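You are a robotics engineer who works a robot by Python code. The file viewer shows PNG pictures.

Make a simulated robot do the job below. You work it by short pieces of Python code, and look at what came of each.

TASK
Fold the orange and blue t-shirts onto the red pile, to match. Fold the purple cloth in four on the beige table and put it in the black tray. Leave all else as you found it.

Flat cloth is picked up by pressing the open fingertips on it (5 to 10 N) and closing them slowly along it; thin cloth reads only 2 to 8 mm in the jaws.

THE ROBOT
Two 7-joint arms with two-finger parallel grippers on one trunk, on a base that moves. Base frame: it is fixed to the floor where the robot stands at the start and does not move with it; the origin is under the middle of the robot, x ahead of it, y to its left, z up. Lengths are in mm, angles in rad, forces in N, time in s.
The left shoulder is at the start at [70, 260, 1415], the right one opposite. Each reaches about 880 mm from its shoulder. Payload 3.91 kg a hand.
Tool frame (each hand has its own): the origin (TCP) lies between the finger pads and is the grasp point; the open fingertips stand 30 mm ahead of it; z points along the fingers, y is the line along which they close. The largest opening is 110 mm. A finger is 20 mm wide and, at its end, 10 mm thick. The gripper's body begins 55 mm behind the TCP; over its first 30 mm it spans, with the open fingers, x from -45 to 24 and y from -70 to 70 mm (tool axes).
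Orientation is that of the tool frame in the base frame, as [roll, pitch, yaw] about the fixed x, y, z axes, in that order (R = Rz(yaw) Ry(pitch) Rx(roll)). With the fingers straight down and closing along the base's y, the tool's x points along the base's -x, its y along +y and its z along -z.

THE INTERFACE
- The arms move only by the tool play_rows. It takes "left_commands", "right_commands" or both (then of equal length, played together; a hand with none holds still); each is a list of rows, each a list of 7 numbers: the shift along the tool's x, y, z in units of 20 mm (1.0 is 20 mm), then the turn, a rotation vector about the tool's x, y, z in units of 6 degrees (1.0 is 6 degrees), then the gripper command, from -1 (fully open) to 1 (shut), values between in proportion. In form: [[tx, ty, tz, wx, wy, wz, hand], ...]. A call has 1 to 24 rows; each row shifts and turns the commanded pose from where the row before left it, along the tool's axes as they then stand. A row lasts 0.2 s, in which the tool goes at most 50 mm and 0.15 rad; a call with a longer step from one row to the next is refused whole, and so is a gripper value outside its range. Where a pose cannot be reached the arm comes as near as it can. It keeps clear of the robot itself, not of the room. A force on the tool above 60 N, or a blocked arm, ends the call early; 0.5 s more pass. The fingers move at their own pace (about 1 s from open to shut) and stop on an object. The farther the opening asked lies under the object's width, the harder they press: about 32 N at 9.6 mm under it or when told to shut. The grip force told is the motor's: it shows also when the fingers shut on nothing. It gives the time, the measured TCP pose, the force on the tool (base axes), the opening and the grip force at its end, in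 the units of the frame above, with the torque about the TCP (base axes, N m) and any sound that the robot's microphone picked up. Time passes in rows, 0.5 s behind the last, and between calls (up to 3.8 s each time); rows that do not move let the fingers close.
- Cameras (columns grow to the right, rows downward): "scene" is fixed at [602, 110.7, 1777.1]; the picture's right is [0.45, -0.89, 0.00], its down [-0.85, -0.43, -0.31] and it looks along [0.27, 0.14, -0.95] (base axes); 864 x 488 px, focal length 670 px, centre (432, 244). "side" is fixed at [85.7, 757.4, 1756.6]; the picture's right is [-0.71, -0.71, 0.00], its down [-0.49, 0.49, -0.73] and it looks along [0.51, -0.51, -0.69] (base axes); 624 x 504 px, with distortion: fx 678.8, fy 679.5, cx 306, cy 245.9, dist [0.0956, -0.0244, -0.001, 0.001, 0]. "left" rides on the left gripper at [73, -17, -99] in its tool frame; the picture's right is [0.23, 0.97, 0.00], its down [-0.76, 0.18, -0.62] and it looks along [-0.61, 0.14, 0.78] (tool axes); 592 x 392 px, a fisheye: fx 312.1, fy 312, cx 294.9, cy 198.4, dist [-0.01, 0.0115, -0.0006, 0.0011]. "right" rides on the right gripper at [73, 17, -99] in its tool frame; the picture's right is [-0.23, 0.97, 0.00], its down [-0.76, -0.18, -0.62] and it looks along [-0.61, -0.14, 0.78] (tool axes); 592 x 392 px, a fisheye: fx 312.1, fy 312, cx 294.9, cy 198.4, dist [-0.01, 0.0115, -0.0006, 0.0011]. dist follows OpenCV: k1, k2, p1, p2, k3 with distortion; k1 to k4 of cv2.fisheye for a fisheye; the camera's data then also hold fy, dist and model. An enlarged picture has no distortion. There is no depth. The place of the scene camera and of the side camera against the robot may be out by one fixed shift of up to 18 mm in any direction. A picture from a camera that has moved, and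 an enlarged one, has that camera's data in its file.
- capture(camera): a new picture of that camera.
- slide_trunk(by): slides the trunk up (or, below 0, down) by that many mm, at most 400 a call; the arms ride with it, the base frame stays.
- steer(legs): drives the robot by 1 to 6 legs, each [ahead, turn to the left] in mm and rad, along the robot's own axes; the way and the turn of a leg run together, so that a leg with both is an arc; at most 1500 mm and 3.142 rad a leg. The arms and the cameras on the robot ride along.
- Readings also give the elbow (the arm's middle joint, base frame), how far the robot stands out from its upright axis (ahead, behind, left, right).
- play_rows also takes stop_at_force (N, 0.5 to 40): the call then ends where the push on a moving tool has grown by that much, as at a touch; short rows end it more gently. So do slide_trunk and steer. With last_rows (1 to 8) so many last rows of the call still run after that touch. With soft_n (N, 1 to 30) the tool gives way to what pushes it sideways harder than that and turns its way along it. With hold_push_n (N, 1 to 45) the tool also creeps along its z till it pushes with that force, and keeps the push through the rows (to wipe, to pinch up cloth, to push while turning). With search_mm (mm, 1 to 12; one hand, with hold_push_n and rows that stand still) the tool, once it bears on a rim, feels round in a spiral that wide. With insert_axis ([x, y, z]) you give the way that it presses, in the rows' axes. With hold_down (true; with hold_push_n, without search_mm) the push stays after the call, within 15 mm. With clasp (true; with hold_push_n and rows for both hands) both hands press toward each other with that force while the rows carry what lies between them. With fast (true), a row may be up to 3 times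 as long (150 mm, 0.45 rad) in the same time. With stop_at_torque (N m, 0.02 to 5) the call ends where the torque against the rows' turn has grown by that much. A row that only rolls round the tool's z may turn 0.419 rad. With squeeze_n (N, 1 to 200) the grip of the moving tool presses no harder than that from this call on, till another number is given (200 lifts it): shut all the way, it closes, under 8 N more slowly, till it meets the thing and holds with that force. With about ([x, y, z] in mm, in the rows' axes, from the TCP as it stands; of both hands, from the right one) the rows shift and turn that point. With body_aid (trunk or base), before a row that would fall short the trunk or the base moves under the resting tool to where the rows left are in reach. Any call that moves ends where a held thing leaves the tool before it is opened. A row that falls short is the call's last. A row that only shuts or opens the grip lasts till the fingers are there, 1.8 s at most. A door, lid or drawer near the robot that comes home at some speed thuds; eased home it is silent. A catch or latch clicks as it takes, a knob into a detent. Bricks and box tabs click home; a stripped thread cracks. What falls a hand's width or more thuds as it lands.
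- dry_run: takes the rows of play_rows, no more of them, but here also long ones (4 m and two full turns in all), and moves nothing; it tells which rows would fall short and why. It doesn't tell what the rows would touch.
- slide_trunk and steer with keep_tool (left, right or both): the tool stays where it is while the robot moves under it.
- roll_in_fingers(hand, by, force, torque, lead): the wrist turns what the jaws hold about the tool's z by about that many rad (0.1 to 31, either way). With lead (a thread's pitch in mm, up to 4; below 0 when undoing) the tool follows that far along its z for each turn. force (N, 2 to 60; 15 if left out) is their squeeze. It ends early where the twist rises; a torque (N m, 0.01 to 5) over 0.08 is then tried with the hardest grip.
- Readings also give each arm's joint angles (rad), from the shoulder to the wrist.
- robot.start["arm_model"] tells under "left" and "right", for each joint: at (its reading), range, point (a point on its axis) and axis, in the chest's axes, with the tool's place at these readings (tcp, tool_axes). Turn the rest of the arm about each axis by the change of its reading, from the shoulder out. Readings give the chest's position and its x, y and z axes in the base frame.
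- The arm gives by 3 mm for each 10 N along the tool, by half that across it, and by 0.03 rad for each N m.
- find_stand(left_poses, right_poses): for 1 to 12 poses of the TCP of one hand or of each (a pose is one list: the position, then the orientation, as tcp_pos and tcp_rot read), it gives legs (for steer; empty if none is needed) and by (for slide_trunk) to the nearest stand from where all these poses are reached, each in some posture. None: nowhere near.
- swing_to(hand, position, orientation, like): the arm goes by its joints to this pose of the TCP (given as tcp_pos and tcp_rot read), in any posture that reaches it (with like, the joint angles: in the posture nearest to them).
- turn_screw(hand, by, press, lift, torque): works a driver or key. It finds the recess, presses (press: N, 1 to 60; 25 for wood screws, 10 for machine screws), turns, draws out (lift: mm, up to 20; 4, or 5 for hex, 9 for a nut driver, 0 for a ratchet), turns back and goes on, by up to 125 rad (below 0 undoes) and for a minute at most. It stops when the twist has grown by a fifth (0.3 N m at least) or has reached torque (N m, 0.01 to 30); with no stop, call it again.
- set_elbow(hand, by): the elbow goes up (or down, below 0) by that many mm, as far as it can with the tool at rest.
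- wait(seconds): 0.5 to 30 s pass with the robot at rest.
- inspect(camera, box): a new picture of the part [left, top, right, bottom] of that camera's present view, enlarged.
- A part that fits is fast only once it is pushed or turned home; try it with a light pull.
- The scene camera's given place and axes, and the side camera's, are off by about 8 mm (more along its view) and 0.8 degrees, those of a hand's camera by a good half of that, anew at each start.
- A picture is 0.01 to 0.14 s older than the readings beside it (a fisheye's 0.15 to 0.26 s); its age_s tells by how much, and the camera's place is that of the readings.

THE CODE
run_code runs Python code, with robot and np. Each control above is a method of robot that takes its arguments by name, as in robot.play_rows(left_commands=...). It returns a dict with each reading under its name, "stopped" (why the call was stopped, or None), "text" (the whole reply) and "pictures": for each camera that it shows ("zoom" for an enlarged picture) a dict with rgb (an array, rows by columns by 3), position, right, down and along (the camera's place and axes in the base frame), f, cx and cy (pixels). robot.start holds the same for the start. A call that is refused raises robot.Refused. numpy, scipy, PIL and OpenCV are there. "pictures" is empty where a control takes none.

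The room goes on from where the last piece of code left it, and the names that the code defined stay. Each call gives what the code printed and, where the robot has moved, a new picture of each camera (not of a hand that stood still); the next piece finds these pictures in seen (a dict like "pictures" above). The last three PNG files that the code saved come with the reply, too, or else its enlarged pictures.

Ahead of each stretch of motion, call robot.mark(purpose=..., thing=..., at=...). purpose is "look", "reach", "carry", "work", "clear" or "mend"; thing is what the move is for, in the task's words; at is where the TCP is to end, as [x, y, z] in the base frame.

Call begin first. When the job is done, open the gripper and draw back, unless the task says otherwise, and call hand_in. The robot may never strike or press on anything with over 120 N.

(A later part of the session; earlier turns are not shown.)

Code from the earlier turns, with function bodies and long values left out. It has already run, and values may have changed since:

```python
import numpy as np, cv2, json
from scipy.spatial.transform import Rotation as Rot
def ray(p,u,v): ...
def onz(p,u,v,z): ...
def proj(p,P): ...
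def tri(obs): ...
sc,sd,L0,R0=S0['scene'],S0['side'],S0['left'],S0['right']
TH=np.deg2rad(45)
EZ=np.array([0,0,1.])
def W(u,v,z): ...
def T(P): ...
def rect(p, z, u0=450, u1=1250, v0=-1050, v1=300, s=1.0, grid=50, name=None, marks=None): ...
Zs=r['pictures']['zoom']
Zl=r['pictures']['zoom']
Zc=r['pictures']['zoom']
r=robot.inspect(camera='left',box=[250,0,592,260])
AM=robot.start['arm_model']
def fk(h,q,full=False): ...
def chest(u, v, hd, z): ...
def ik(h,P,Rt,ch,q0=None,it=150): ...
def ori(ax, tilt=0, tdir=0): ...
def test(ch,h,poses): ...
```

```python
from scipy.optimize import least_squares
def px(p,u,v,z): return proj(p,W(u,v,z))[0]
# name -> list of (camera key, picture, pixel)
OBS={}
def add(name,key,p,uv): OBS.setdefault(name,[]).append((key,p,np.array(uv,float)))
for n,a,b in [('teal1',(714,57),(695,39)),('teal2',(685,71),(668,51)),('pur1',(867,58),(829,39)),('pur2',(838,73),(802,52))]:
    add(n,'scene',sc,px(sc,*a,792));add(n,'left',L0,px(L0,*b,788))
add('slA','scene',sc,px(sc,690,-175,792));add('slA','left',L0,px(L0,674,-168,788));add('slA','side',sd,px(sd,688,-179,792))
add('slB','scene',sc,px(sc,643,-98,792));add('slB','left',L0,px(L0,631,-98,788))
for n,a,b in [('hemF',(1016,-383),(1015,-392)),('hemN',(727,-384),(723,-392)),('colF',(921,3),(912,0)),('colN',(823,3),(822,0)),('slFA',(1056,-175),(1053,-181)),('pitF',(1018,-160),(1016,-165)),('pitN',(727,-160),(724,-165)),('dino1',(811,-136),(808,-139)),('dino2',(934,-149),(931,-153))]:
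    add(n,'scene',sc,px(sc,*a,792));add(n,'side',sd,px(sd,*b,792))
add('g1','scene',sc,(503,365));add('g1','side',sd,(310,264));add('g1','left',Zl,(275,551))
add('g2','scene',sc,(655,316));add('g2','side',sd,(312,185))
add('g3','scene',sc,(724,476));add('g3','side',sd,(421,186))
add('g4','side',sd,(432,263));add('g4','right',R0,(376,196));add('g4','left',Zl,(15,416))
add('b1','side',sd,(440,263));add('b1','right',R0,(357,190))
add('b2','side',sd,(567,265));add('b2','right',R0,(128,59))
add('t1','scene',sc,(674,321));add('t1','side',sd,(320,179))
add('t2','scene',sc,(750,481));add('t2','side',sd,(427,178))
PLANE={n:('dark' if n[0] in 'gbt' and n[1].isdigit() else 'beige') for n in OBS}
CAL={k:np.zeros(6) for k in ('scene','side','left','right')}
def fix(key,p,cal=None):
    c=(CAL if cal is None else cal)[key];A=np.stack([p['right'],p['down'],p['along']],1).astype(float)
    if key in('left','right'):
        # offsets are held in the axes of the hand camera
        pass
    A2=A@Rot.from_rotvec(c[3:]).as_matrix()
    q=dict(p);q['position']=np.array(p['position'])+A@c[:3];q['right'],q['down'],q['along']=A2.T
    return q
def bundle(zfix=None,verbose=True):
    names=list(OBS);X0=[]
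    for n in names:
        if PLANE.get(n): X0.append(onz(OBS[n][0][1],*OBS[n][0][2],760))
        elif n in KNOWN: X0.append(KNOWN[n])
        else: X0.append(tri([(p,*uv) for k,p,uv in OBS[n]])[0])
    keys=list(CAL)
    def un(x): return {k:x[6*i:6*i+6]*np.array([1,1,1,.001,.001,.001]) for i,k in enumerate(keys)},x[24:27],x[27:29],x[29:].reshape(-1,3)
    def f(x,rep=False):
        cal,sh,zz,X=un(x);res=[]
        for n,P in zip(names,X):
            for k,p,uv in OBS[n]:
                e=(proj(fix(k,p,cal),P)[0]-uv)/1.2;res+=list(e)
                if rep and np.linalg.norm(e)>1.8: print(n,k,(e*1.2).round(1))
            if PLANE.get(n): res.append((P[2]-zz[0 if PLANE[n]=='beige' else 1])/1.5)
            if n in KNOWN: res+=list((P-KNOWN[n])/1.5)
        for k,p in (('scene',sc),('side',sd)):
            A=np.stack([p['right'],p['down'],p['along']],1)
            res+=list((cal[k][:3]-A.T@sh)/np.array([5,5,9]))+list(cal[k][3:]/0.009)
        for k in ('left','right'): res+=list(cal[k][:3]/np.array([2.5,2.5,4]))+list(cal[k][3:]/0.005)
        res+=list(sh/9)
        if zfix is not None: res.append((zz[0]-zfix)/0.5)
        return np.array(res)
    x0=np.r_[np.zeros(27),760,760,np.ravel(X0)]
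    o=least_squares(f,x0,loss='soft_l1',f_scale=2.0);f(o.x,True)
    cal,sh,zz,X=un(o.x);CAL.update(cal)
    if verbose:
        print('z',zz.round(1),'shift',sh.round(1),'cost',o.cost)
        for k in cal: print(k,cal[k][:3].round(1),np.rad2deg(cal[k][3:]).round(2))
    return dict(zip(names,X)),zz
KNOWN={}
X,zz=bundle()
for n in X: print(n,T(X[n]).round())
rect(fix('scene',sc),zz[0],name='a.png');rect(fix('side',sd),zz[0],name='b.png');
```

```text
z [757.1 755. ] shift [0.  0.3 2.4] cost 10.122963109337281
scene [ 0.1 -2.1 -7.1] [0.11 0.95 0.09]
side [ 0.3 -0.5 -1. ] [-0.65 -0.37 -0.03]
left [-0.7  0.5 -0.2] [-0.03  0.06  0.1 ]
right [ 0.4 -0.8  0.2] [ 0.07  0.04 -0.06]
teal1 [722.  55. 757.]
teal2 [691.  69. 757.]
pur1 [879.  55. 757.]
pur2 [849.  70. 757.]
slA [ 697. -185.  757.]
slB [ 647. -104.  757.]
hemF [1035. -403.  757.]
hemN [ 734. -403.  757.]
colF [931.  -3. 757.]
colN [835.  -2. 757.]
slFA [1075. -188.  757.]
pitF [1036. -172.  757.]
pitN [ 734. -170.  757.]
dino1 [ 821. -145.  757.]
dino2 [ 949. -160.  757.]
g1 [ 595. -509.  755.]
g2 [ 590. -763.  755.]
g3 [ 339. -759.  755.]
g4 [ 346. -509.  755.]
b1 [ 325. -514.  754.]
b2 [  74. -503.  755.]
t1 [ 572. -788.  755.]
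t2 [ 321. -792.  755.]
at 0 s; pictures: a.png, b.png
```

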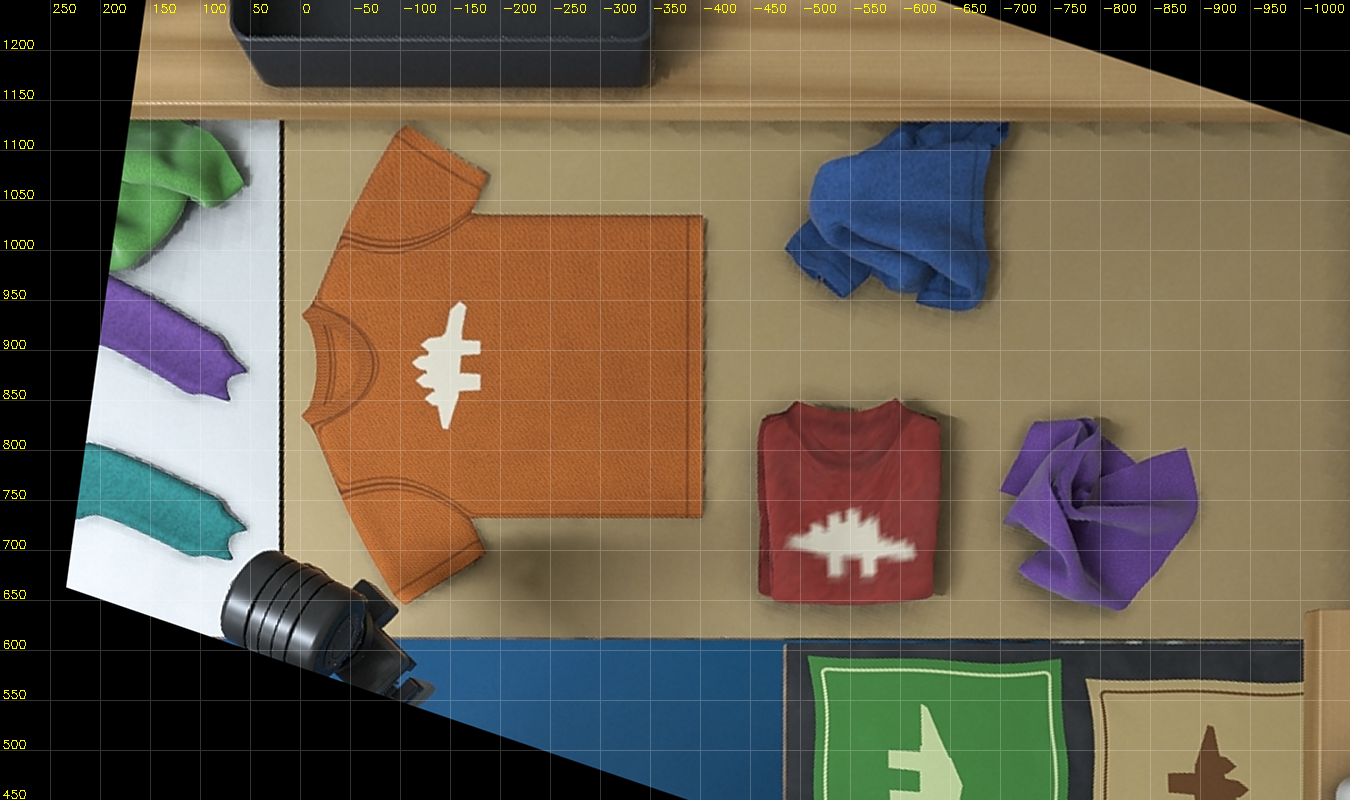

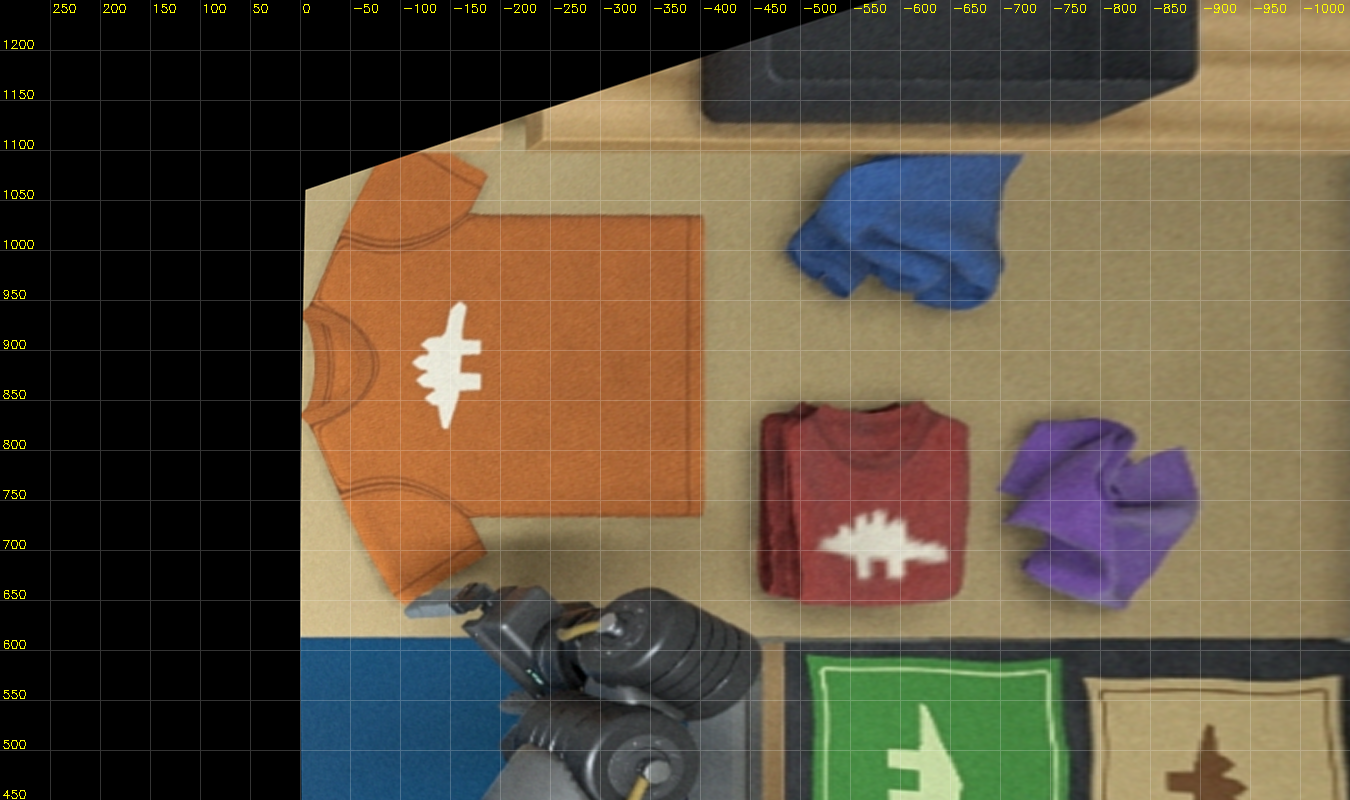

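```python
def triT(*obs):
    X,e=tri([(fix(k,p),u,v) for k,p,u,v in obs]);return T(X).round(),e
print('collar L',triT(('scene',Zc,250,91),('side',Zs,49,306)))
print('collar R',triT(('scene',Zc,425,30),('side',Zs,69,143)))
print('dino head',triT(('scene',Zc,316,358),('side',Zs,408,318)))
print('dino leg',triT(('scene',Zc,433,388),('side',Zs,493,240)))
print('dino tail',triT(('scene',Zc,563,287),('side',Zs,440,99)))
print('tray corner',triT(('scene',sc,294,58),('side',sd,77,153)))
print('tray corner L',triT(('scene',sc,57,124),('side',sd,27,279)))
print('tray bottom corner',triT(('scene',sc,298,83),('side',sd,83,181)))
print('shelf2 corner',triT(('scene',sc,783,238),('side',sd,309,40)))
for z in (1060,1080,1100,1120,1140):
    print(z,'scene shelf lower edge',T(onz(fix('scene',sc),400,69,z)).round(),'side',T(onz(fix('side',sd),60,265,z)).round())
rect(fix('scene',Zc),797,u0=600,u1=900,v0=-680,v1=-420,s=2.5,grid=20,name='a.png');
for st in [(270,-190,0,1410),(230,-190,0,1410)]:
    ch=chest(*st);print(st)
    for h,v,ax in [('left',-40,90),('right',-388,-90)]:
        test(ch,h,[((800,v,785),ori(ax)),((700,v,1100),ori(ax,35,0)),((700,v,1100),ori(ax,45,0)),((830,v,940),ori(ax,25,0)),((665,v,780),ori(ax,35,0))])
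```

```text
collar L (array([ 839., -495.,  785.]), [0.2, 0.2])
collar R (array([ 843., -591.,  783.]), [0.5, 0.5])
dino head (array([ 697., -479.,  794.]), [0.8, 0.8])
dino leg (array([ 667., -528.,  788.]), [0.8, 0.8])
dino tail (array([ 691., -604.,  795.]), [0.2, 0.2])
tray corner (array([ 941., -349., 1152.]), [0.9, 0.9])
tray corner L (array([ 940.,  -95., 1152.]), [2.1, 2.1])
tray bottom corner (array([ 943., -345., 1102.]), [0.3, 0.3])
shelf2 corner (array([ 596., -791., 1102.]), [1.6, 1.6])
1060 scene shelf lower edge [ 950. -469. 1060.] side [ 952. -207. 1060.]
1080 scene shelf lower edge [ 937. -466. 1080.] side [ 941. -187. 1080.]
1100 scene shelf lower edge [ 925. -463. 1100.] side [ 931. -168. 1100.]
1120 scene shelf lower edge [ 913. -459. 1120.] side [ 921. -148. 1120.]
1140 scene shelf lower edge [ 900. -456. 1140.] side [ 911. -128. 1140.]
(270, -190, 0, 1410)
left (800, -40, 785) err 0 0.0 q [ 0.54  0.05 -0.45  0.79 -0.74 -1.17 -0.5 ] elbow [ 558.   76. 1100.] wrist [800. -40. 975.]
left (700, -40, 1100) err 0 0.0 q [ 0.16  0.15 -0.48  2.4  -0.23 -1.94 -0.85] elbow [ 426.  113. 1043.] wrist [ 591.  -40. 1256.]
left (700, -40, 1100) err 0 0.0 q [ 0.17  0.29 -0.56  2.43 -0.51 -1.79 -0.45] elbow [ 429.  161. 1053.] wrist [ 566.  -40. 1234.]
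left (830, -40, 940) err 0 0.0 q [ 0.3   0.1  -0.38  1.62 -0.38 -1.45 -0.81] elbow [ 480.   97. 1058.] wrist [ 750.  -40. 1112.]
left (665, -40, 780) err 0 0.0 q [ 0.21  0.43 -1.35  1.54  0.55 -0.97 -0.68] elbow [ 422.  200. 1063.] wrist [556. -40. 936.]
right (800, -388, 785) err 0 0.0 q [ 0.5   0.11 -0.35  0.85 -0.77 -1.19 -0.58] elbow [ 547. -481. 1094.] wrist [ 800. -388.  975.]
right (700, -388, 1100) err 0 0.0 q [ 0.1   0.21 -0.38  2.44 -0.05 -1.89 -1.1 ] elbow [ 405. -517. 1042.] wrist [ 591. -388. 1256.]
right (700, -388, 1100) err 0 0.0 q [ 0.06  0.33 -0.41  2.47 -0.33 -1.69 -0.72] elbow [ 389. -561. 1050.] wrist [ 566. -388. 1234.]
right (830, -388, 940) err 0 0.0 q [ 0.23  0.06 -0.23  1.67 -0.13 -1.45 -1.21] elbow [ 456. -467. 1049.] wrist [ 750. -388. 1112.]
right (665, -388, 780) err 0 0.0 q [-0.11  0.33 -0.75  1.59  0.4  -0.81 -1.1 ] elbow [ 323. -554. 1045.] wrist [ 556. -388.  936.]
(230, -190, 0, 1410)
left (800, -40, 785) err 0 0.0 q [ 0.64 -0.03 -0.37  0.55 -0.47 -1.13 -0.83] elbow [ 550.   48. 1125.] wrist [800. -40. 975.]
left (700, -40, 1100) err 0 0.0 q [ 0.27  0.21 -0.56  2.29 -0.04 -1.89 -0.94] elbow [ 425.  133. 1057.] wrist [ 591.  -40. 1256.]
left (700, -40, 1100) err 0 0.0 q [ 0.32  0.38 -0.71  2.32 -0.26 -1.74 -0.53] elbow [ 434.  191. 1076.] wrist [ 566.  -40. 1234.]
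left (830, -40, 940) err 0 0.0 q [ 0.4   0.08 -0.37  1.47 -0.38 -1.4  -0.82] elbow [ 474.   90. 1073.] wrist [ 750.  -40. 1112.]
left (665, -40, 780) err 0 0.0 q [ 0.2   0.38 -1.18  1.47  0.41 -0.93 -0.71] elbow [ 385.  183. 1058.] wrist [556. -40. 936.]
right (800, -388, 785) err 0 0.0 q [ 0.62  0.05 -0.31  0.61 -0.54 -1.14 -0.84] elbow [ 543. -459. 1119.] wrist [ 800. -388.  975.]
right (700, -388, 1100) err 0 0.0 q [ 0.19  0.23 -0.42  2.33  0.08 -1.86 -1.17] elbow [ 400. -523. 1051.] wrist [ 591. -388. 1256.]
right (700, -388, 1100) err 0 0.0 q [ 0.17  0.38 -0.51  2.36 -0.13 -1.66 -0.82] elbow [ 389. -578. 1064.] wrist [ 566. -388. 1234.]
right (830, -388, 940) err 0 0.0 q [ 0.34  0.06 -0.21  1.52 -0.26 -1.4  -1.1 ] elbow [ 455. -468. 1064.] wrist [ 750. -388. 1112.]
right (665, -388, 780) err 0 0.0 q [-0.01  0.33 -0.76  1.51  0.31 -0.83 -1.01] elbow [ 320. -554. 1045.] wrist [ 556. -388.  936.]
at 0 s; pictures: a.png
```

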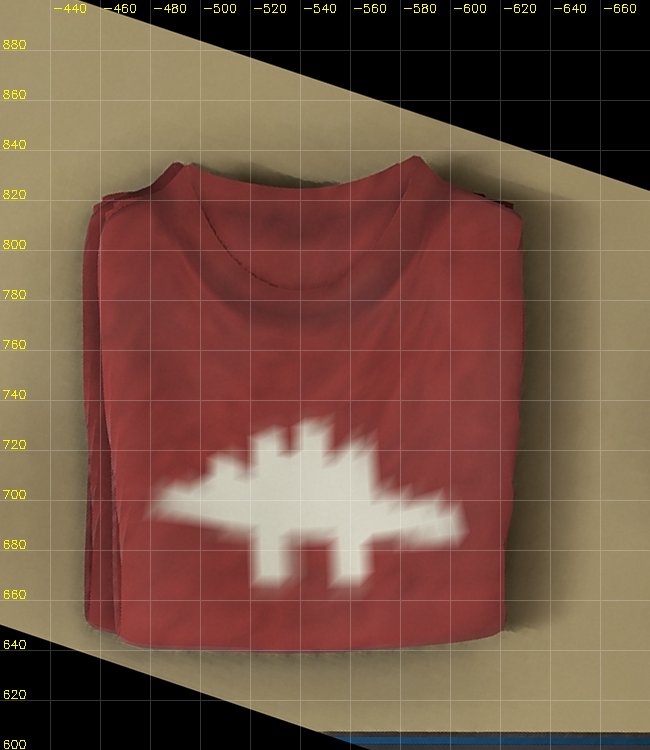

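```python
ZT=755.
ST={'r':robot.start}
GR={'left':-1.,'right':-1.}
def gw(w): return float(np.clip(1-w/55.,-1,1))
def upd(r):
    if 'left_tcp_pos' in r: ST['r']=r
    return r
def pose(h):
    r=ST['r'];return np.array(r[h+'_tcp_pos'],float),Rot.from_euler('xyz',r[h+'_tcp_rot']).as_matrix()
def show(r=None):
    r=r or ST['r']
    print('t',r.get('time'),'stopped',r.get('stopped'))
    for h in('left','right'):
        R=Rot.from_euler('xyz',r[h+'_tcp_rot']).as_matrix()
        print(' ',h,'tcp',T(r[h+'_tcp_pos']).round(1),'tip',T(np.array(r[h+'_tcp_pos'])+30*R[:,2]).round(1),'z',T(R[:,2]).round(2),'x',T(R[:,0]).round(2),'F',T(r[h+'_contact_force']).round(1),'w',r[h+'_gripper_width'],'gf',r[h+'_gripper_force'],'q',np.round(r[h+'_joint angles'],2).tolist(),'elb',T(r[h+'_elbow']).round())
    ex=[l for l in r['text'].split('\n') if not any(l.startswith(k) for k in('left_','right_','time','chest','stands','trunk','robot x'))]
    if ex: print('  ',ex)
def tip2tcp(p,R): return W(*p)-30*R[:,2]
def samples(h,wps,ns,ease=True,smooth=1):
    # wps: [(tip in table frame, R, width or None)], ns rows for each leg
    p0,R0_=pose(h);keys=[(p0+30*R0_[:,2],R0_,GR[h])]
    for p,R,w in wps:
        keys.append((keys[-1][0] if p is None else W(*p),keys[-1][1] if R is None else R,keys[-1][2] if w is None else gw(w)))
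    N=sum(ns);cum=np.r_[0,np.cumsum(ns)];ts=np.arange(1,N+1,dtype=float)
    if ease and N>=5:
        wv=np.ones(N);wv[0]=wv[-1]=0.45;wv[1]=wv[-2]=0.85
        # ease within the first and last leg only
        ts=np.concatenate([cum[i]+np.cumsum(wv[cum[i]:cum[i+1]])/wv[cum[i]:cum[i+1]].sum()*ns[i] for i in range(len(ns))])
    out=[]
    for t in ts:
        i=min(max(np.searchsorted(cum,t-1e-9)-1,0),len(ns)-1);a=(t-cum[i])/ns[i]
        (pa,Ra,ga),(pb,Rb,gb)=keys[i],keys[i+1]
        R=Ra@Rot.from_rotvec(a*Rot.from_matrix(Ra.T@Rb).as_rotvec()).as_matrix()
        out.append([pa+(pb-pa)*a,R,ga+(gb-ga)*a])
    for _ in range(smooth):
        P=[keys[0][0]]+[o[0] for o in out]
        for k in range(len(out)-1): out[k][0]=0.2*P[k]+0.6*P[k+1]+0.2*P[k+2]
    return [(p-30*R[:,2],R,g) for p,R,g in out]
def torows(h,sm):
    p,R=pose(h);rows=[]
    for q,Q,g in sm:
        rows.append([float(x) for x in np.r_[R.T@(q-p)/20,Rot.from_matrix(R.T@Q).as_rotvec()/np.deg2rad(6),np.clip(g,-1,1)]]);p,R=q,Q
    return rows
def move(ns,L=None,R=None,dry=False,ease=True,smooth=1,quiet=False,**kw):
    if isinstance(ns,int): ns=[ns]
    a={}
    for h,w in(('left',L),('right',R)):
        if w is not None:
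            rows=torows(h,samples(h,w,ns,ease,smooth));a[h+'_commands']=rows
            A=np.array(rows);ms=np.linalg.norm(A[:,:3],axis=1).max()*20;mr=np.linalg.norm(A[:,3:6],axis=1).max()*np.deg2rad(6)
            if dry or (not kw.get('fast') and(ms>50 or mr>0.15)): print(h,'max step',round(ms,1),round(mr,3))
    if dry:
        r=robot.dry_run(**a);print(r['text']);return r
    r=upd(robot.play_rows(**a,**kw))
    for h in('left','right'):
        if h+'_commands' in a: GR[h]=a[h+'_commands'][-1][6]
    if not quiet: show(r)
    return r
def mark(purpose,thing,p): robot.mark(purpose=purpose,thing=thing,at=[float(x) for x in W(*p)])
mark('reach','orange t-shirt',(802,-39,ZT+33))
r=upd(robot.steer(legs=[[189,0],[152,0.785]]));show();print(r['robot x, y, heading'],T(r['chest position']),r['stands out'])
move(14,L=[((802,-39,ZT+35),ori(90),40)],R=[((802,-389,ZT+35),ori(-90),40)],dry=True)
```

```text
t 4.2 stopped None
  left tcp [757.2 168.9 885.2] tip [757.2 168.9 855.2] z [ 0. -0. -1.] x [-1.   -0.02  0.  ] F [ 0.1  0.1 -0.2] w 110.0 gf 0.1 q [0.23, 0.06, 0.15, 1.5, 0.15, -1.74, -0.31] elb [ 455.  103. 1055.]
  right tcp [ 748.8 -350.   906.5] tip [ 748.8 -350.   876.5] z [ 0. -0. -1.] x [-1.   -0.02  0.  ] F [-0.1 -0.  -0.2] w 110.0 gf 0.0 q [0.19, -0.03, -0.24, 1.63, 0.07, -1.82, 0.18] elb [ 451. -427. 1050.]
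[330.4, 63.2, 0.804] [ 275.13524856 -189.71674939 1415.1       ] [540.0, 280.0, 420.0, 320.0]
left max step 17.7 0.126
right max step 8.6 0.123
every row is in reach
at 4 s; pictures: scene, right, left, side
```

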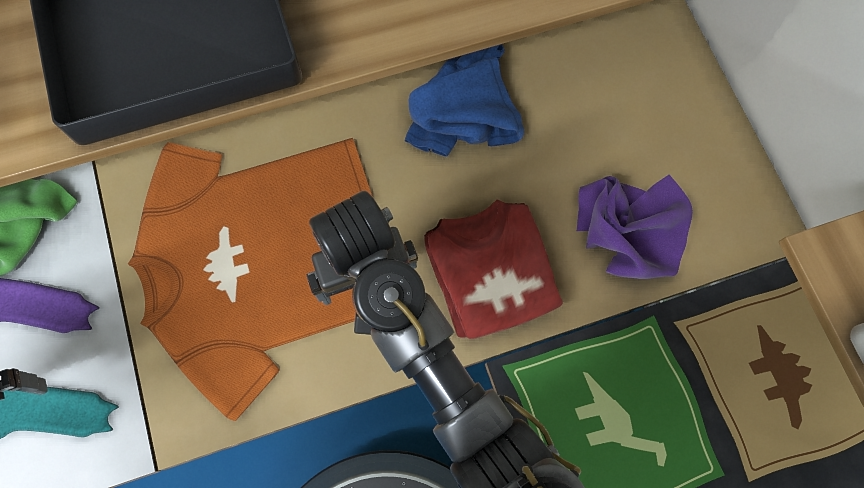

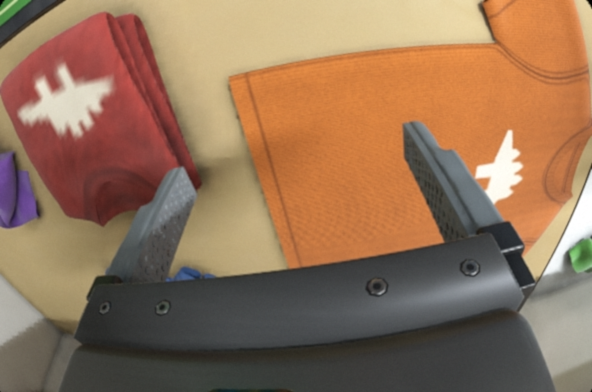

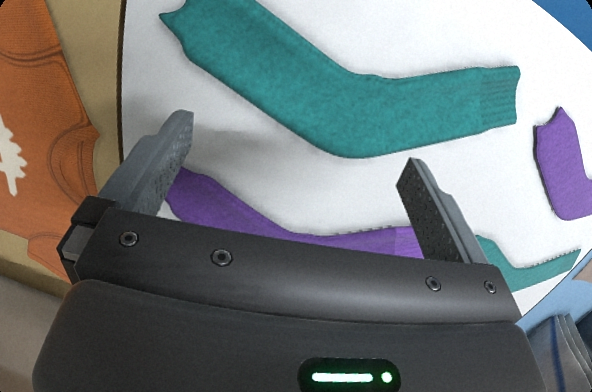

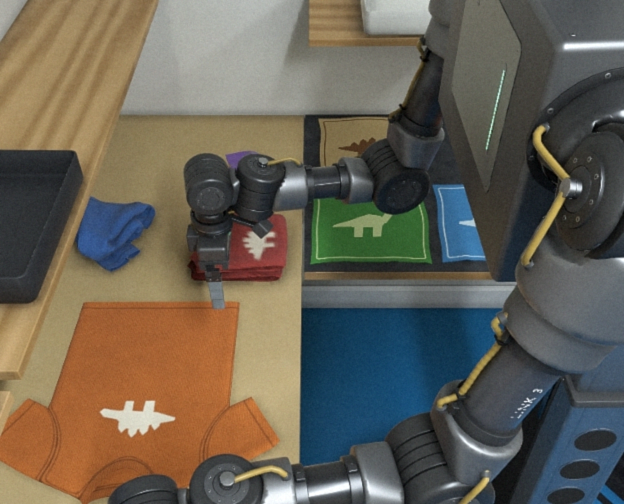

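```python
R1,L1=seen['right'],seen['left']
rect(fix('right',R1),757,u0=600,u1=950,v0=-680,v1=-100,s=2,grid=20,name='a.png',marks=[(734,-403),(734,-170),(697,-185)])
rect(fix('left',L1),757,u0=600,u1=1000,v0=-150,v1=450,s=2,grid=20,name='b.png',marks=[(722,55),(691,69),(879,55),(849,70),(835,-2),(931,-3)]);
```

```text
at 4 s; pictures: a.png, b.png
```

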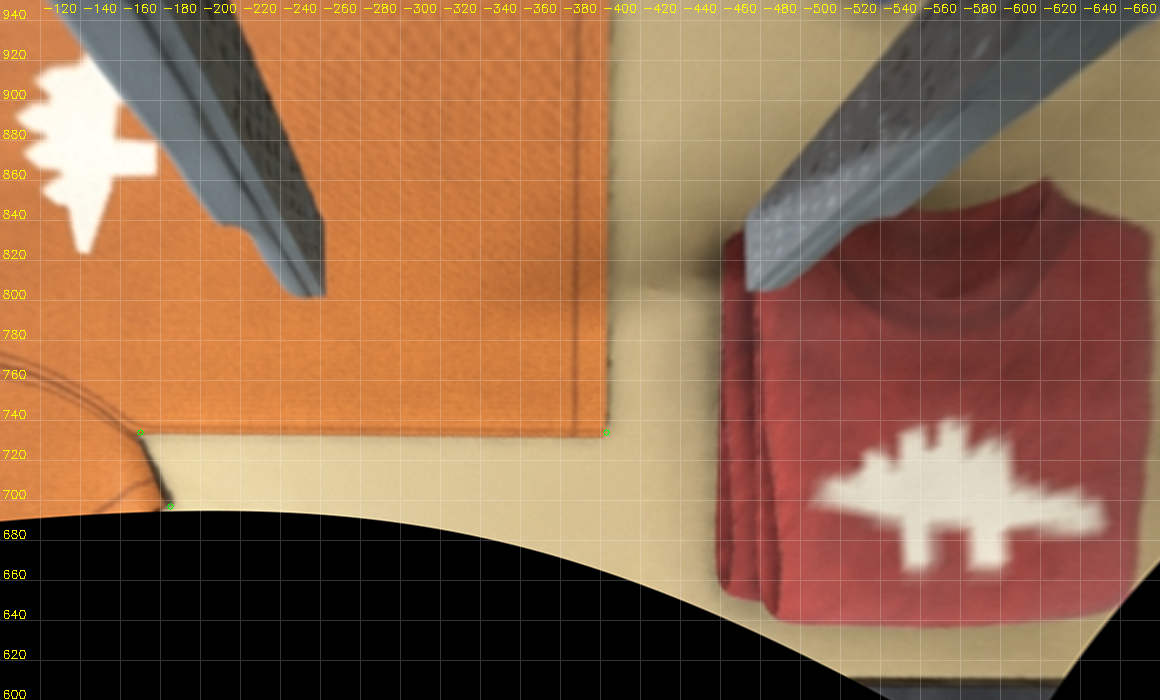

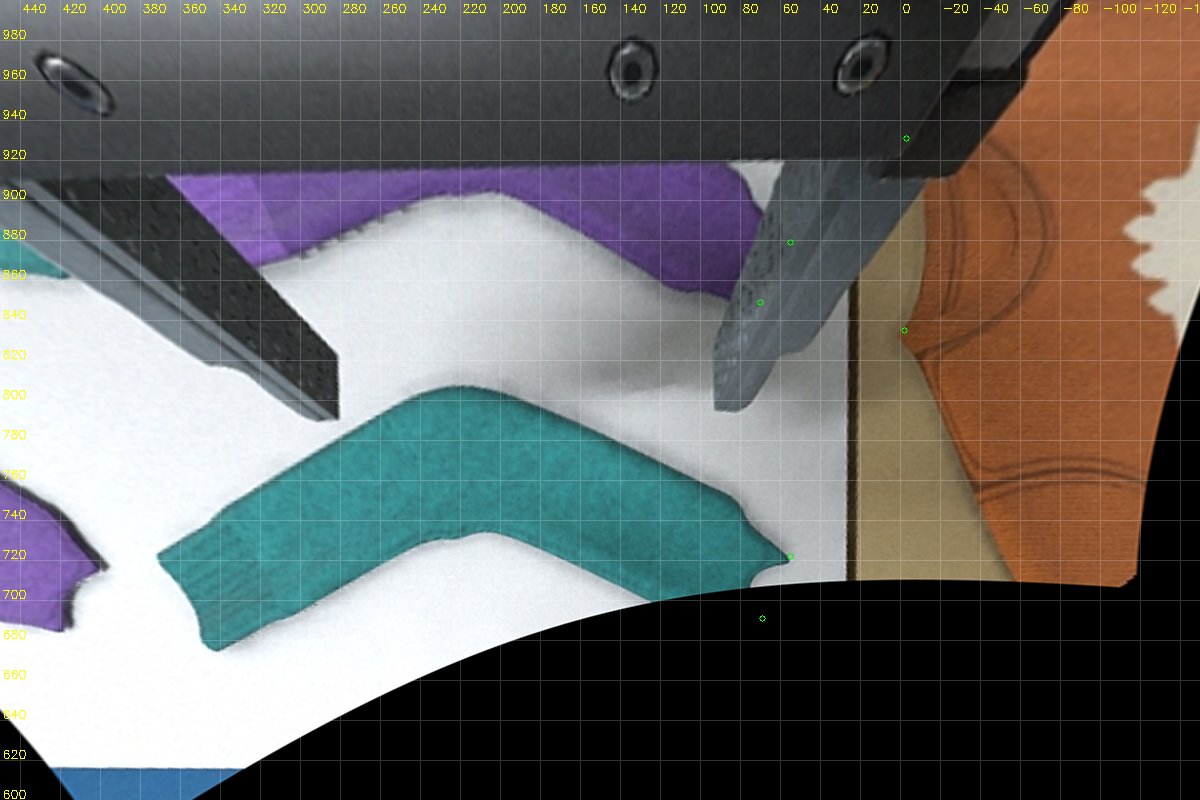

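```python
def still(n,hands=('left','right'),ws=None,quiet=False,**kw):
    a={}
    for h in hands:
        g=[GR[h]]*n if ws is None else [gw(w) for w in (ws[h] if isinstance(ws,dict) else ws)]
        a[h+'_commands']=[[0,0,0,0,0,0,x] for x in g]
    r=upd(robot.play_rows(**a,**kw))
    for h in hands: GR[h]=a[h+'_commands'][-1][6]
    if not quiet: show(r)
    return r
mark('reach','orange t-shirt',(801,-38,ZT+32))
move([13,4],L=[((801,-38,ZT+45),ori(90),40),((801,-38,ZT+9),None,None)],R=[((801,-389,ZT+45),ori(-90),40),((801,-389,ZT+9),None,None)])
r=still(5,hold_push_n=7)
```

```text
t 8.4 stopped None
  left tcp [800.5 -38.1 793.7] tip [800.5 -38.  763.7] z [-0.  0. -1.] x [-0.  1.  0.] F [-0.4 -0.   0.9] w 40.1 gf 0.0 q [0.43, -0.04, -0.29, 0.92, -0.36, -1.33, -0.96] elb [ 525.   53. 1084.]
  right tcp [ 801.4 -388.6  794.2] tip [ 801.3 -388.6  764.2] z [-0. -0. -1.] x [ 0. -1.  0.] F [-0.4 -0.2  1.1] w 40.3 gf 0.0 q [0.4, 0.07, -0.18, 0.98, -0.61, -1.33, -0.81] elb [ 528. -467. 1079.]
   ["left joints allow a turn about the tool's z of: [4.189, -1.396]", "right joints allow a turn about the tool's z of: [2.793, -4.189]"]
t 9.5 stopped None
  left tcp [801.1 -38.1 792.2] tip [801.1 -38.  762.2] z [ 0.  0. -1.] x [-0.  1.  0.] F [-1.6  0.5  5.7] w 40.1 gf 0.0 q [0.44, -0.04, -0.3, 0.9, -0.36, -1.32, -0.96] elb [ 527.   53. 1086.]
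  right tcp [ 801.6 -388.6  792.3] tip [ 801.6 -388.6  762.3] z [ 0.  0. -1.] x [ 0. -1.  0.] F [-2.1 -0.4  8.6] w 40.3 gf 0.2 q [0.41, 0.08, -0.2, 0.96, -0.6, -1.31, -0.81] elb [ 529. -467. 1081.]
   ["left joints allow a turn about the tool's z of: [4.189, -1.396]", "right joints allow a turn about the tool's z of: [2.793, -4.189]"]
at 10 s; pictures: scene, right, left, side
```

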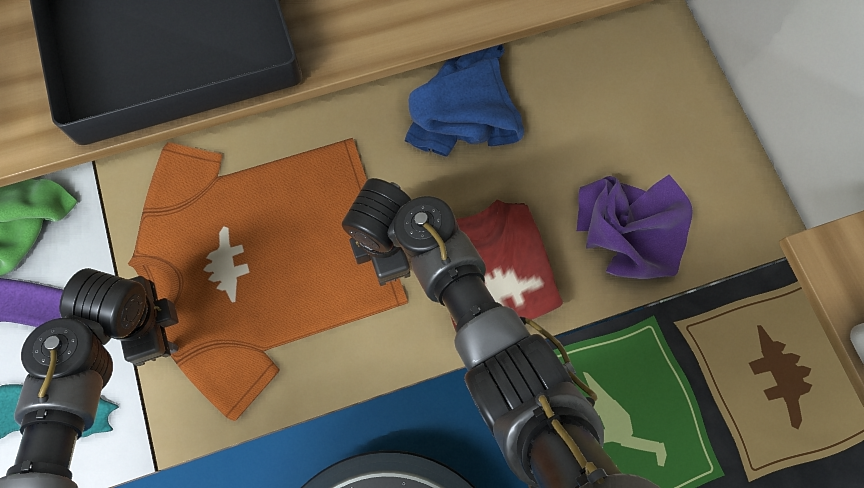

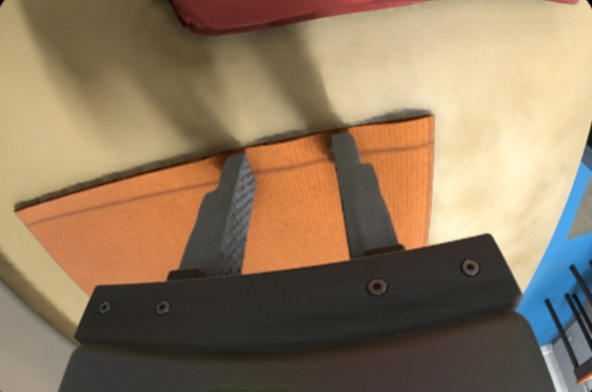

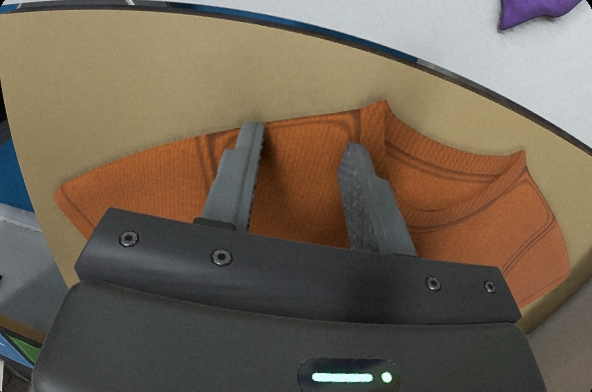

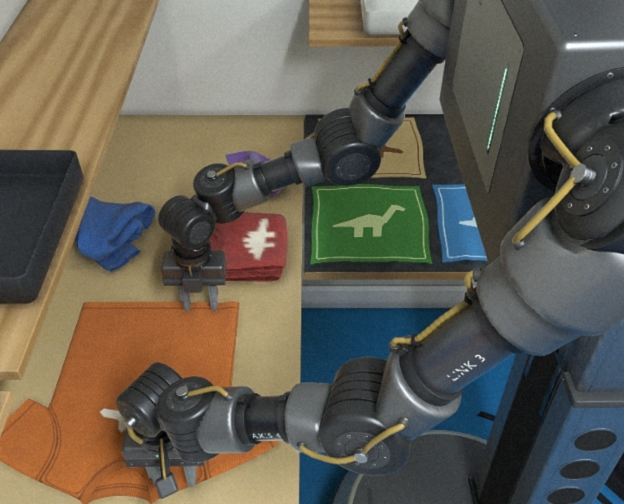

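```python
r=still(0,ws=[36,32,28,24,20,16,12,8,4,0,0],hold_push_n=7)
r=robot.inspect(camera='right',box=[200,80,400,260])
r=robot.inspect(camera='left',box=[200,80,400,260])
```

```text
t 34.1 stopped None
  left tcp [801.2 -38.3 792.3] tip [801.3 -38.4 762.3] z [ 0.01 -0.   -1.  ] x [ 0.  1. -0.] F [ 0.6 -0.1  6.3] w 3.6 gf 31.7 q [0.44, -0.04, -0.29, 0.91, -0.37, -1.31, -0.95] elb [ 527.   54. 1085.]
  right tcp [ 801.4 -388.6  792.4] tip [ 801.4 -388.5  762.4] z [-0.  0. -1.] x [ 0. -1. -0.] F [-1.5  0.2  7. ] w 4.6 gf 3.9 q [0.41, 0.08, -0.19, 0.97, -0.61, -1.31, -0.81] elb [ 529. -467. 1080.]
   ["left joints allow a turn about the tool's z of: [4.189, -1.571]", "right joints allow a turn about the tool's z of: [2.793, -4.189]"]
at 34 s; pictures: scene, right, left, side, 021_zoom.png, 022_zoom.png
```

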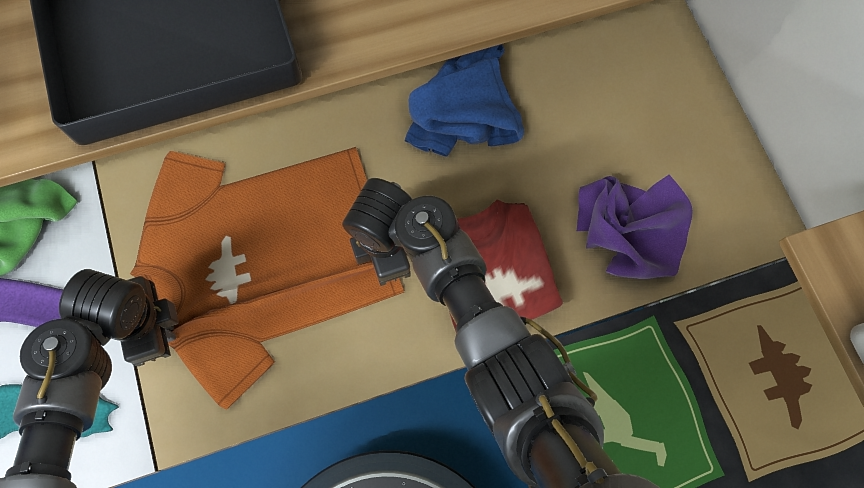

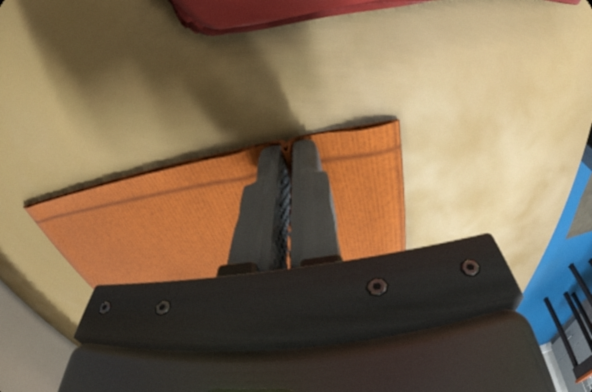

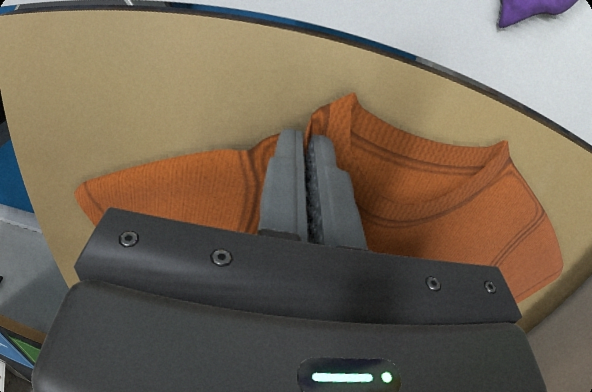

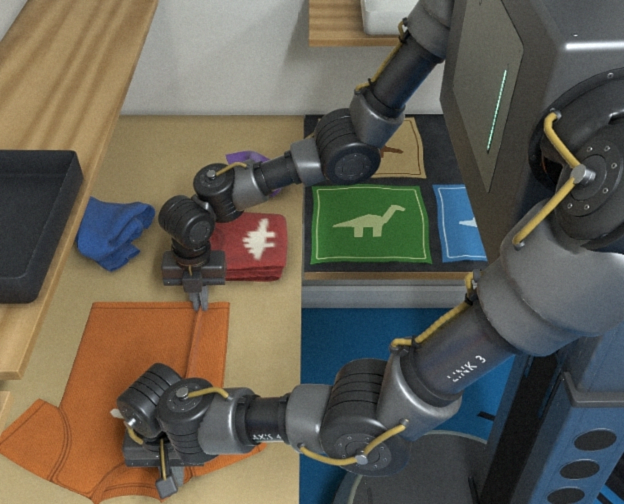

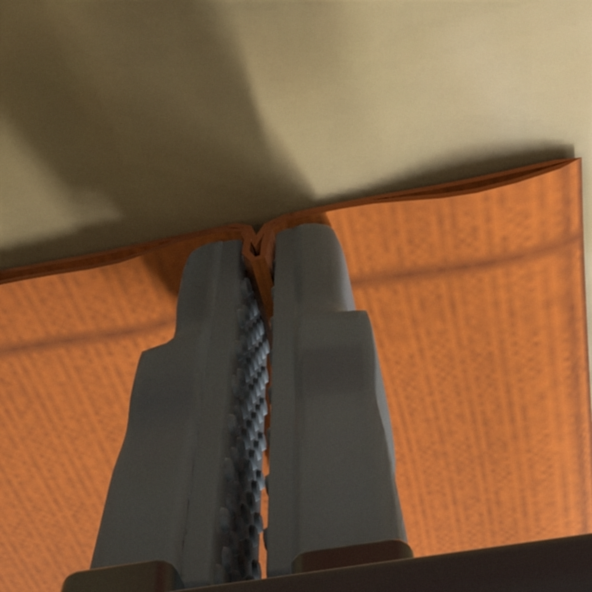

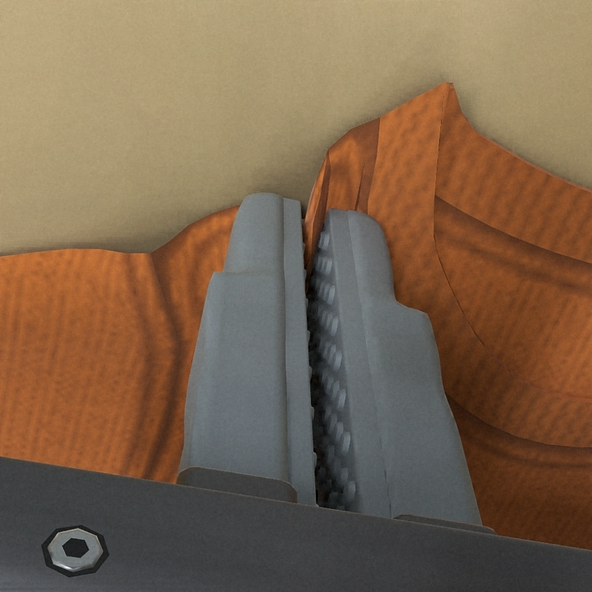

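```python
ZT=759.
mark('work','orange t-shirt',(685,-38,ZT+360))
def both(ns,pts,vl,vr,**kw):
    return move(ns,L=[((u,vl,ZT+h),ori(90,t,0),None) for u,h,t in pts],R=[((u,vr,ZT+h),ori(-90,t,0),None) for u,h,t in pts],**kw)
both([5,8,7],[(801,45,2),(770,200,18),(700,330,35)],-38,-389,dry=True)
r=both([5,8,7],[(801,45,2),(770,200,18),(700,330,35)],-38,-389)
```

```text
left max step 23.6 0.047
right max step 23.6 0.047
right hand would fall short: row 20 (row 20: joint 4 at its end (1 is at the shoulder); short by 7.0 mm and 0.017 rad; the last pose is in reach with the trunk moved by -350.0 mm; with body_aid the robot looks for a place from which the rows are in reach)
t 39.3 stopped None
  left tcp [ 684.8  -37.7 1110.4] tip [ 701.9  -37.8 1085.7] z [ 0.57 -0.   -0.82] x [ 0.  1. -0.] F [-0.4  0.1  0.1] w 3.6 gf 31.7 q [0.04, -0.09, -0.25, 2.45, -0.53, -1.96, -0.92] elb [ 387.   30. 1041.]
  right tcp [ 685.7 -386.9 1105.4] tip [ 702.7 -387.  1080.7] z [ 0.57 -0.   -0.82] x [-0. -1.  0.] F [-0.7  0.7  0.5] w 4.4 gf 4.6 q [0.0, 0.1, -0.24, 2.51, -0.21, -1.92, -1.11] elb [ 383. -477. 1038.]
   ['right hand out of reach, approached as far as the arm can: row 20 (row 20: joint 4 at its end (1 is at the shoulder); short by 7.0 mm and 0.017 rad)', "left joints allow a turn about the tool's z of: [2.094, -0.175]", "right joints allow a turn about the tool's z of: [0.349, -2.094]"]
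at 39 s; pictures: scene, right, left, side
```

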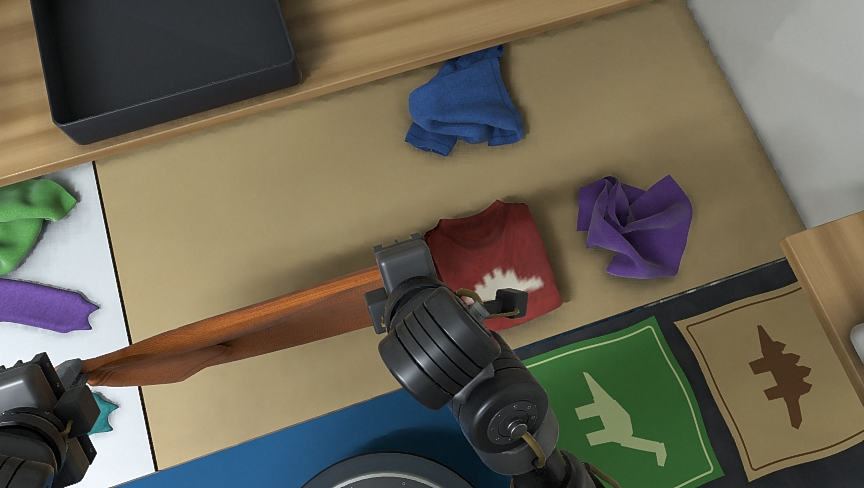

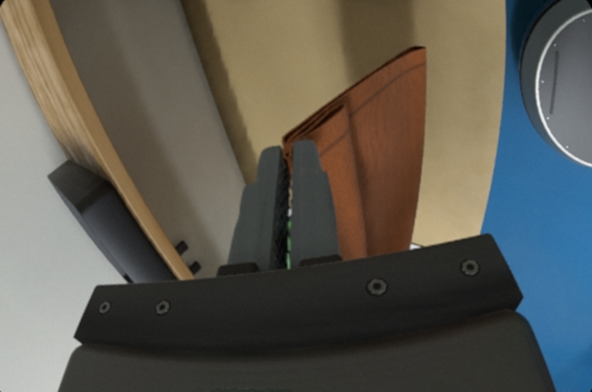

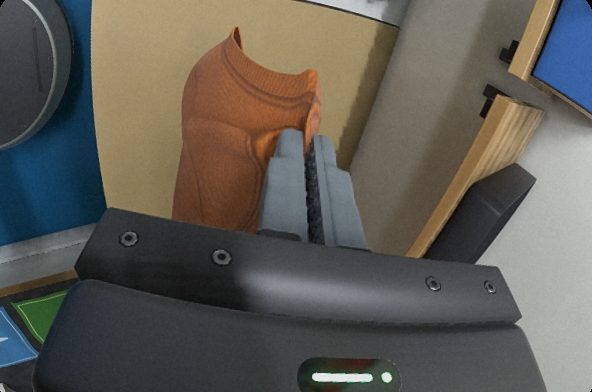

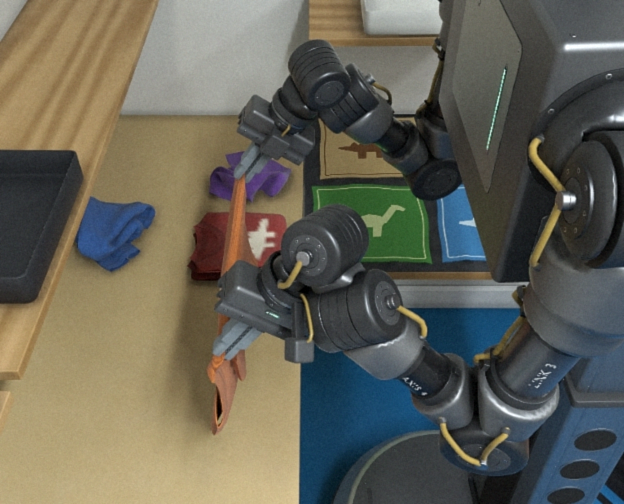

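```python
r=robot.inspect(camera='side',box=[150,290,320,450]);Za=r['pictures']['zoom']
r=robot.inspect(camera='scene',box=[60,230,400,420]);Zb=r['pictures']['zoom']
r=robot.inspect(camera='left',box=[140,10,360,230]);Zd=r['pictures']['zoom']
```

```text
at 40 s; pictures: 027_zoom.png, 028_zoom.png, 029_zoom.png
```

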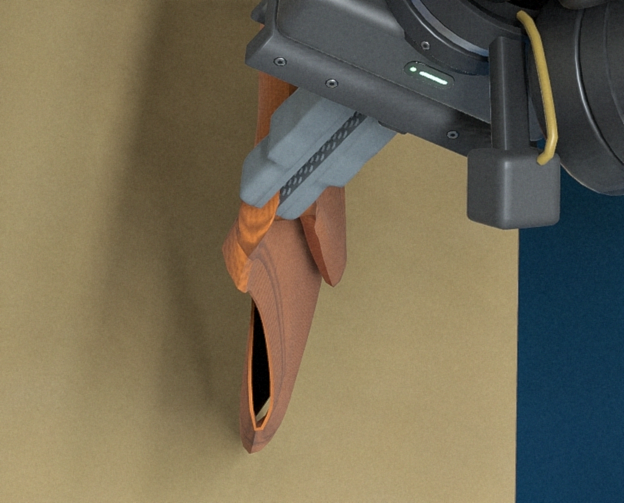

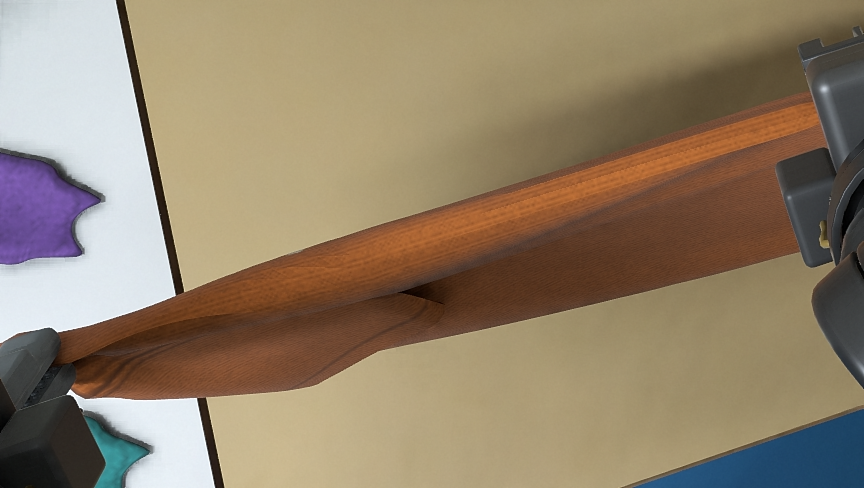

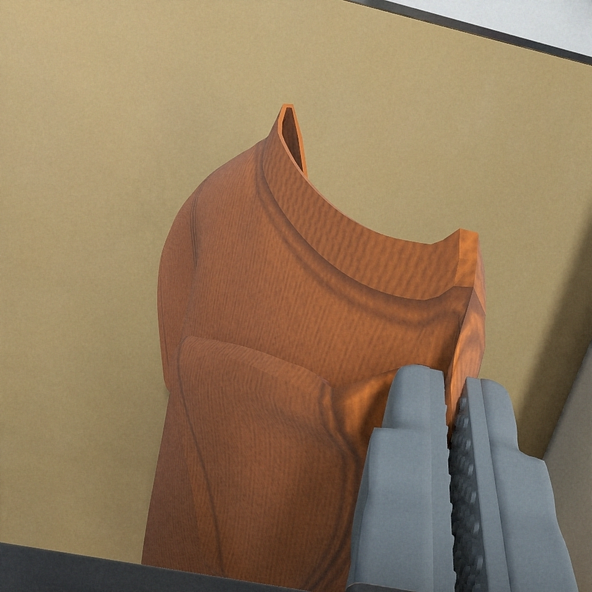

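```python
mark('work','orange t-shirt',(865,-38,ZT+165))
r=both([4,5,9],[(738,298,33),(795,240,30),(880,138,28)],-38,-389)
Za=robot.inspect(camera='side',box=[70,260,310,480])['pictures']['zoom']
rect(fix('scene',seen['scene'] if False else r['pictures']['scene']),ZT+2,u0=600,u1=1000,v0=-480,v1=60,s=2,grid=20,name='a.png')
rect(fix('right',r['pictures']['right']),ZT+2,u0=600,u1=1000,v0=-480,v1=60,s=2,grid=20,name='b.png')
rect(fix('left',r['pictures']['left']),ZT+2,u0=600,u1=1000,v0=-480,v1=60,s=2,grid=20,name='c.png');
```

```text
t 44.5 stopped None
  left tcp [866.3 -36.8 923.7] tip [880.5 -36.5 897.2] z [ 0.47  0.01 -0.88] x [-0.    1.    0.01] F [-0.6 -0.8 -0.1] w 3.6 gf 32.2 q [0.44, 0.18, -0.57, 1.44, -0.44, -1.27, -0.58] elb [ 520.  129. 1086.]
  right tcp [ 864.8 -389.8  923. ] tip [ 878.9 -389.7  896.5] z [ 0.47  0.   -0.88] x [ 0. -1. -0.] F [-0.6  1.1  0.9] w 4.4 gf 4.0 q [0.26, 0.11, -0.25, 1.55, -0.15, -1.3, -1.14] elb [ 479. -479. 1059.]
   ["left joints allow a turn about the tool's z of: [4.363, -2.269]", "right joints allow a turn about the tool's z of: [1.571, -4.189]"]
Traceback (most recent call last):
  File "code15", line 5, in <module>
    rect(fix('scene',seen['scene'] if False else r['pictures']['scene']),ZT+2,u0=600,u1=1000,v0=-480,v1=60,s=2,grid=20,name='a.png')
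                                                 ~~~~~~~~~~~~~^^^^^^^^^
KeyError: 'scene'
at 45 s; pictures: scene, right, left, side, 031_zoom.png
```

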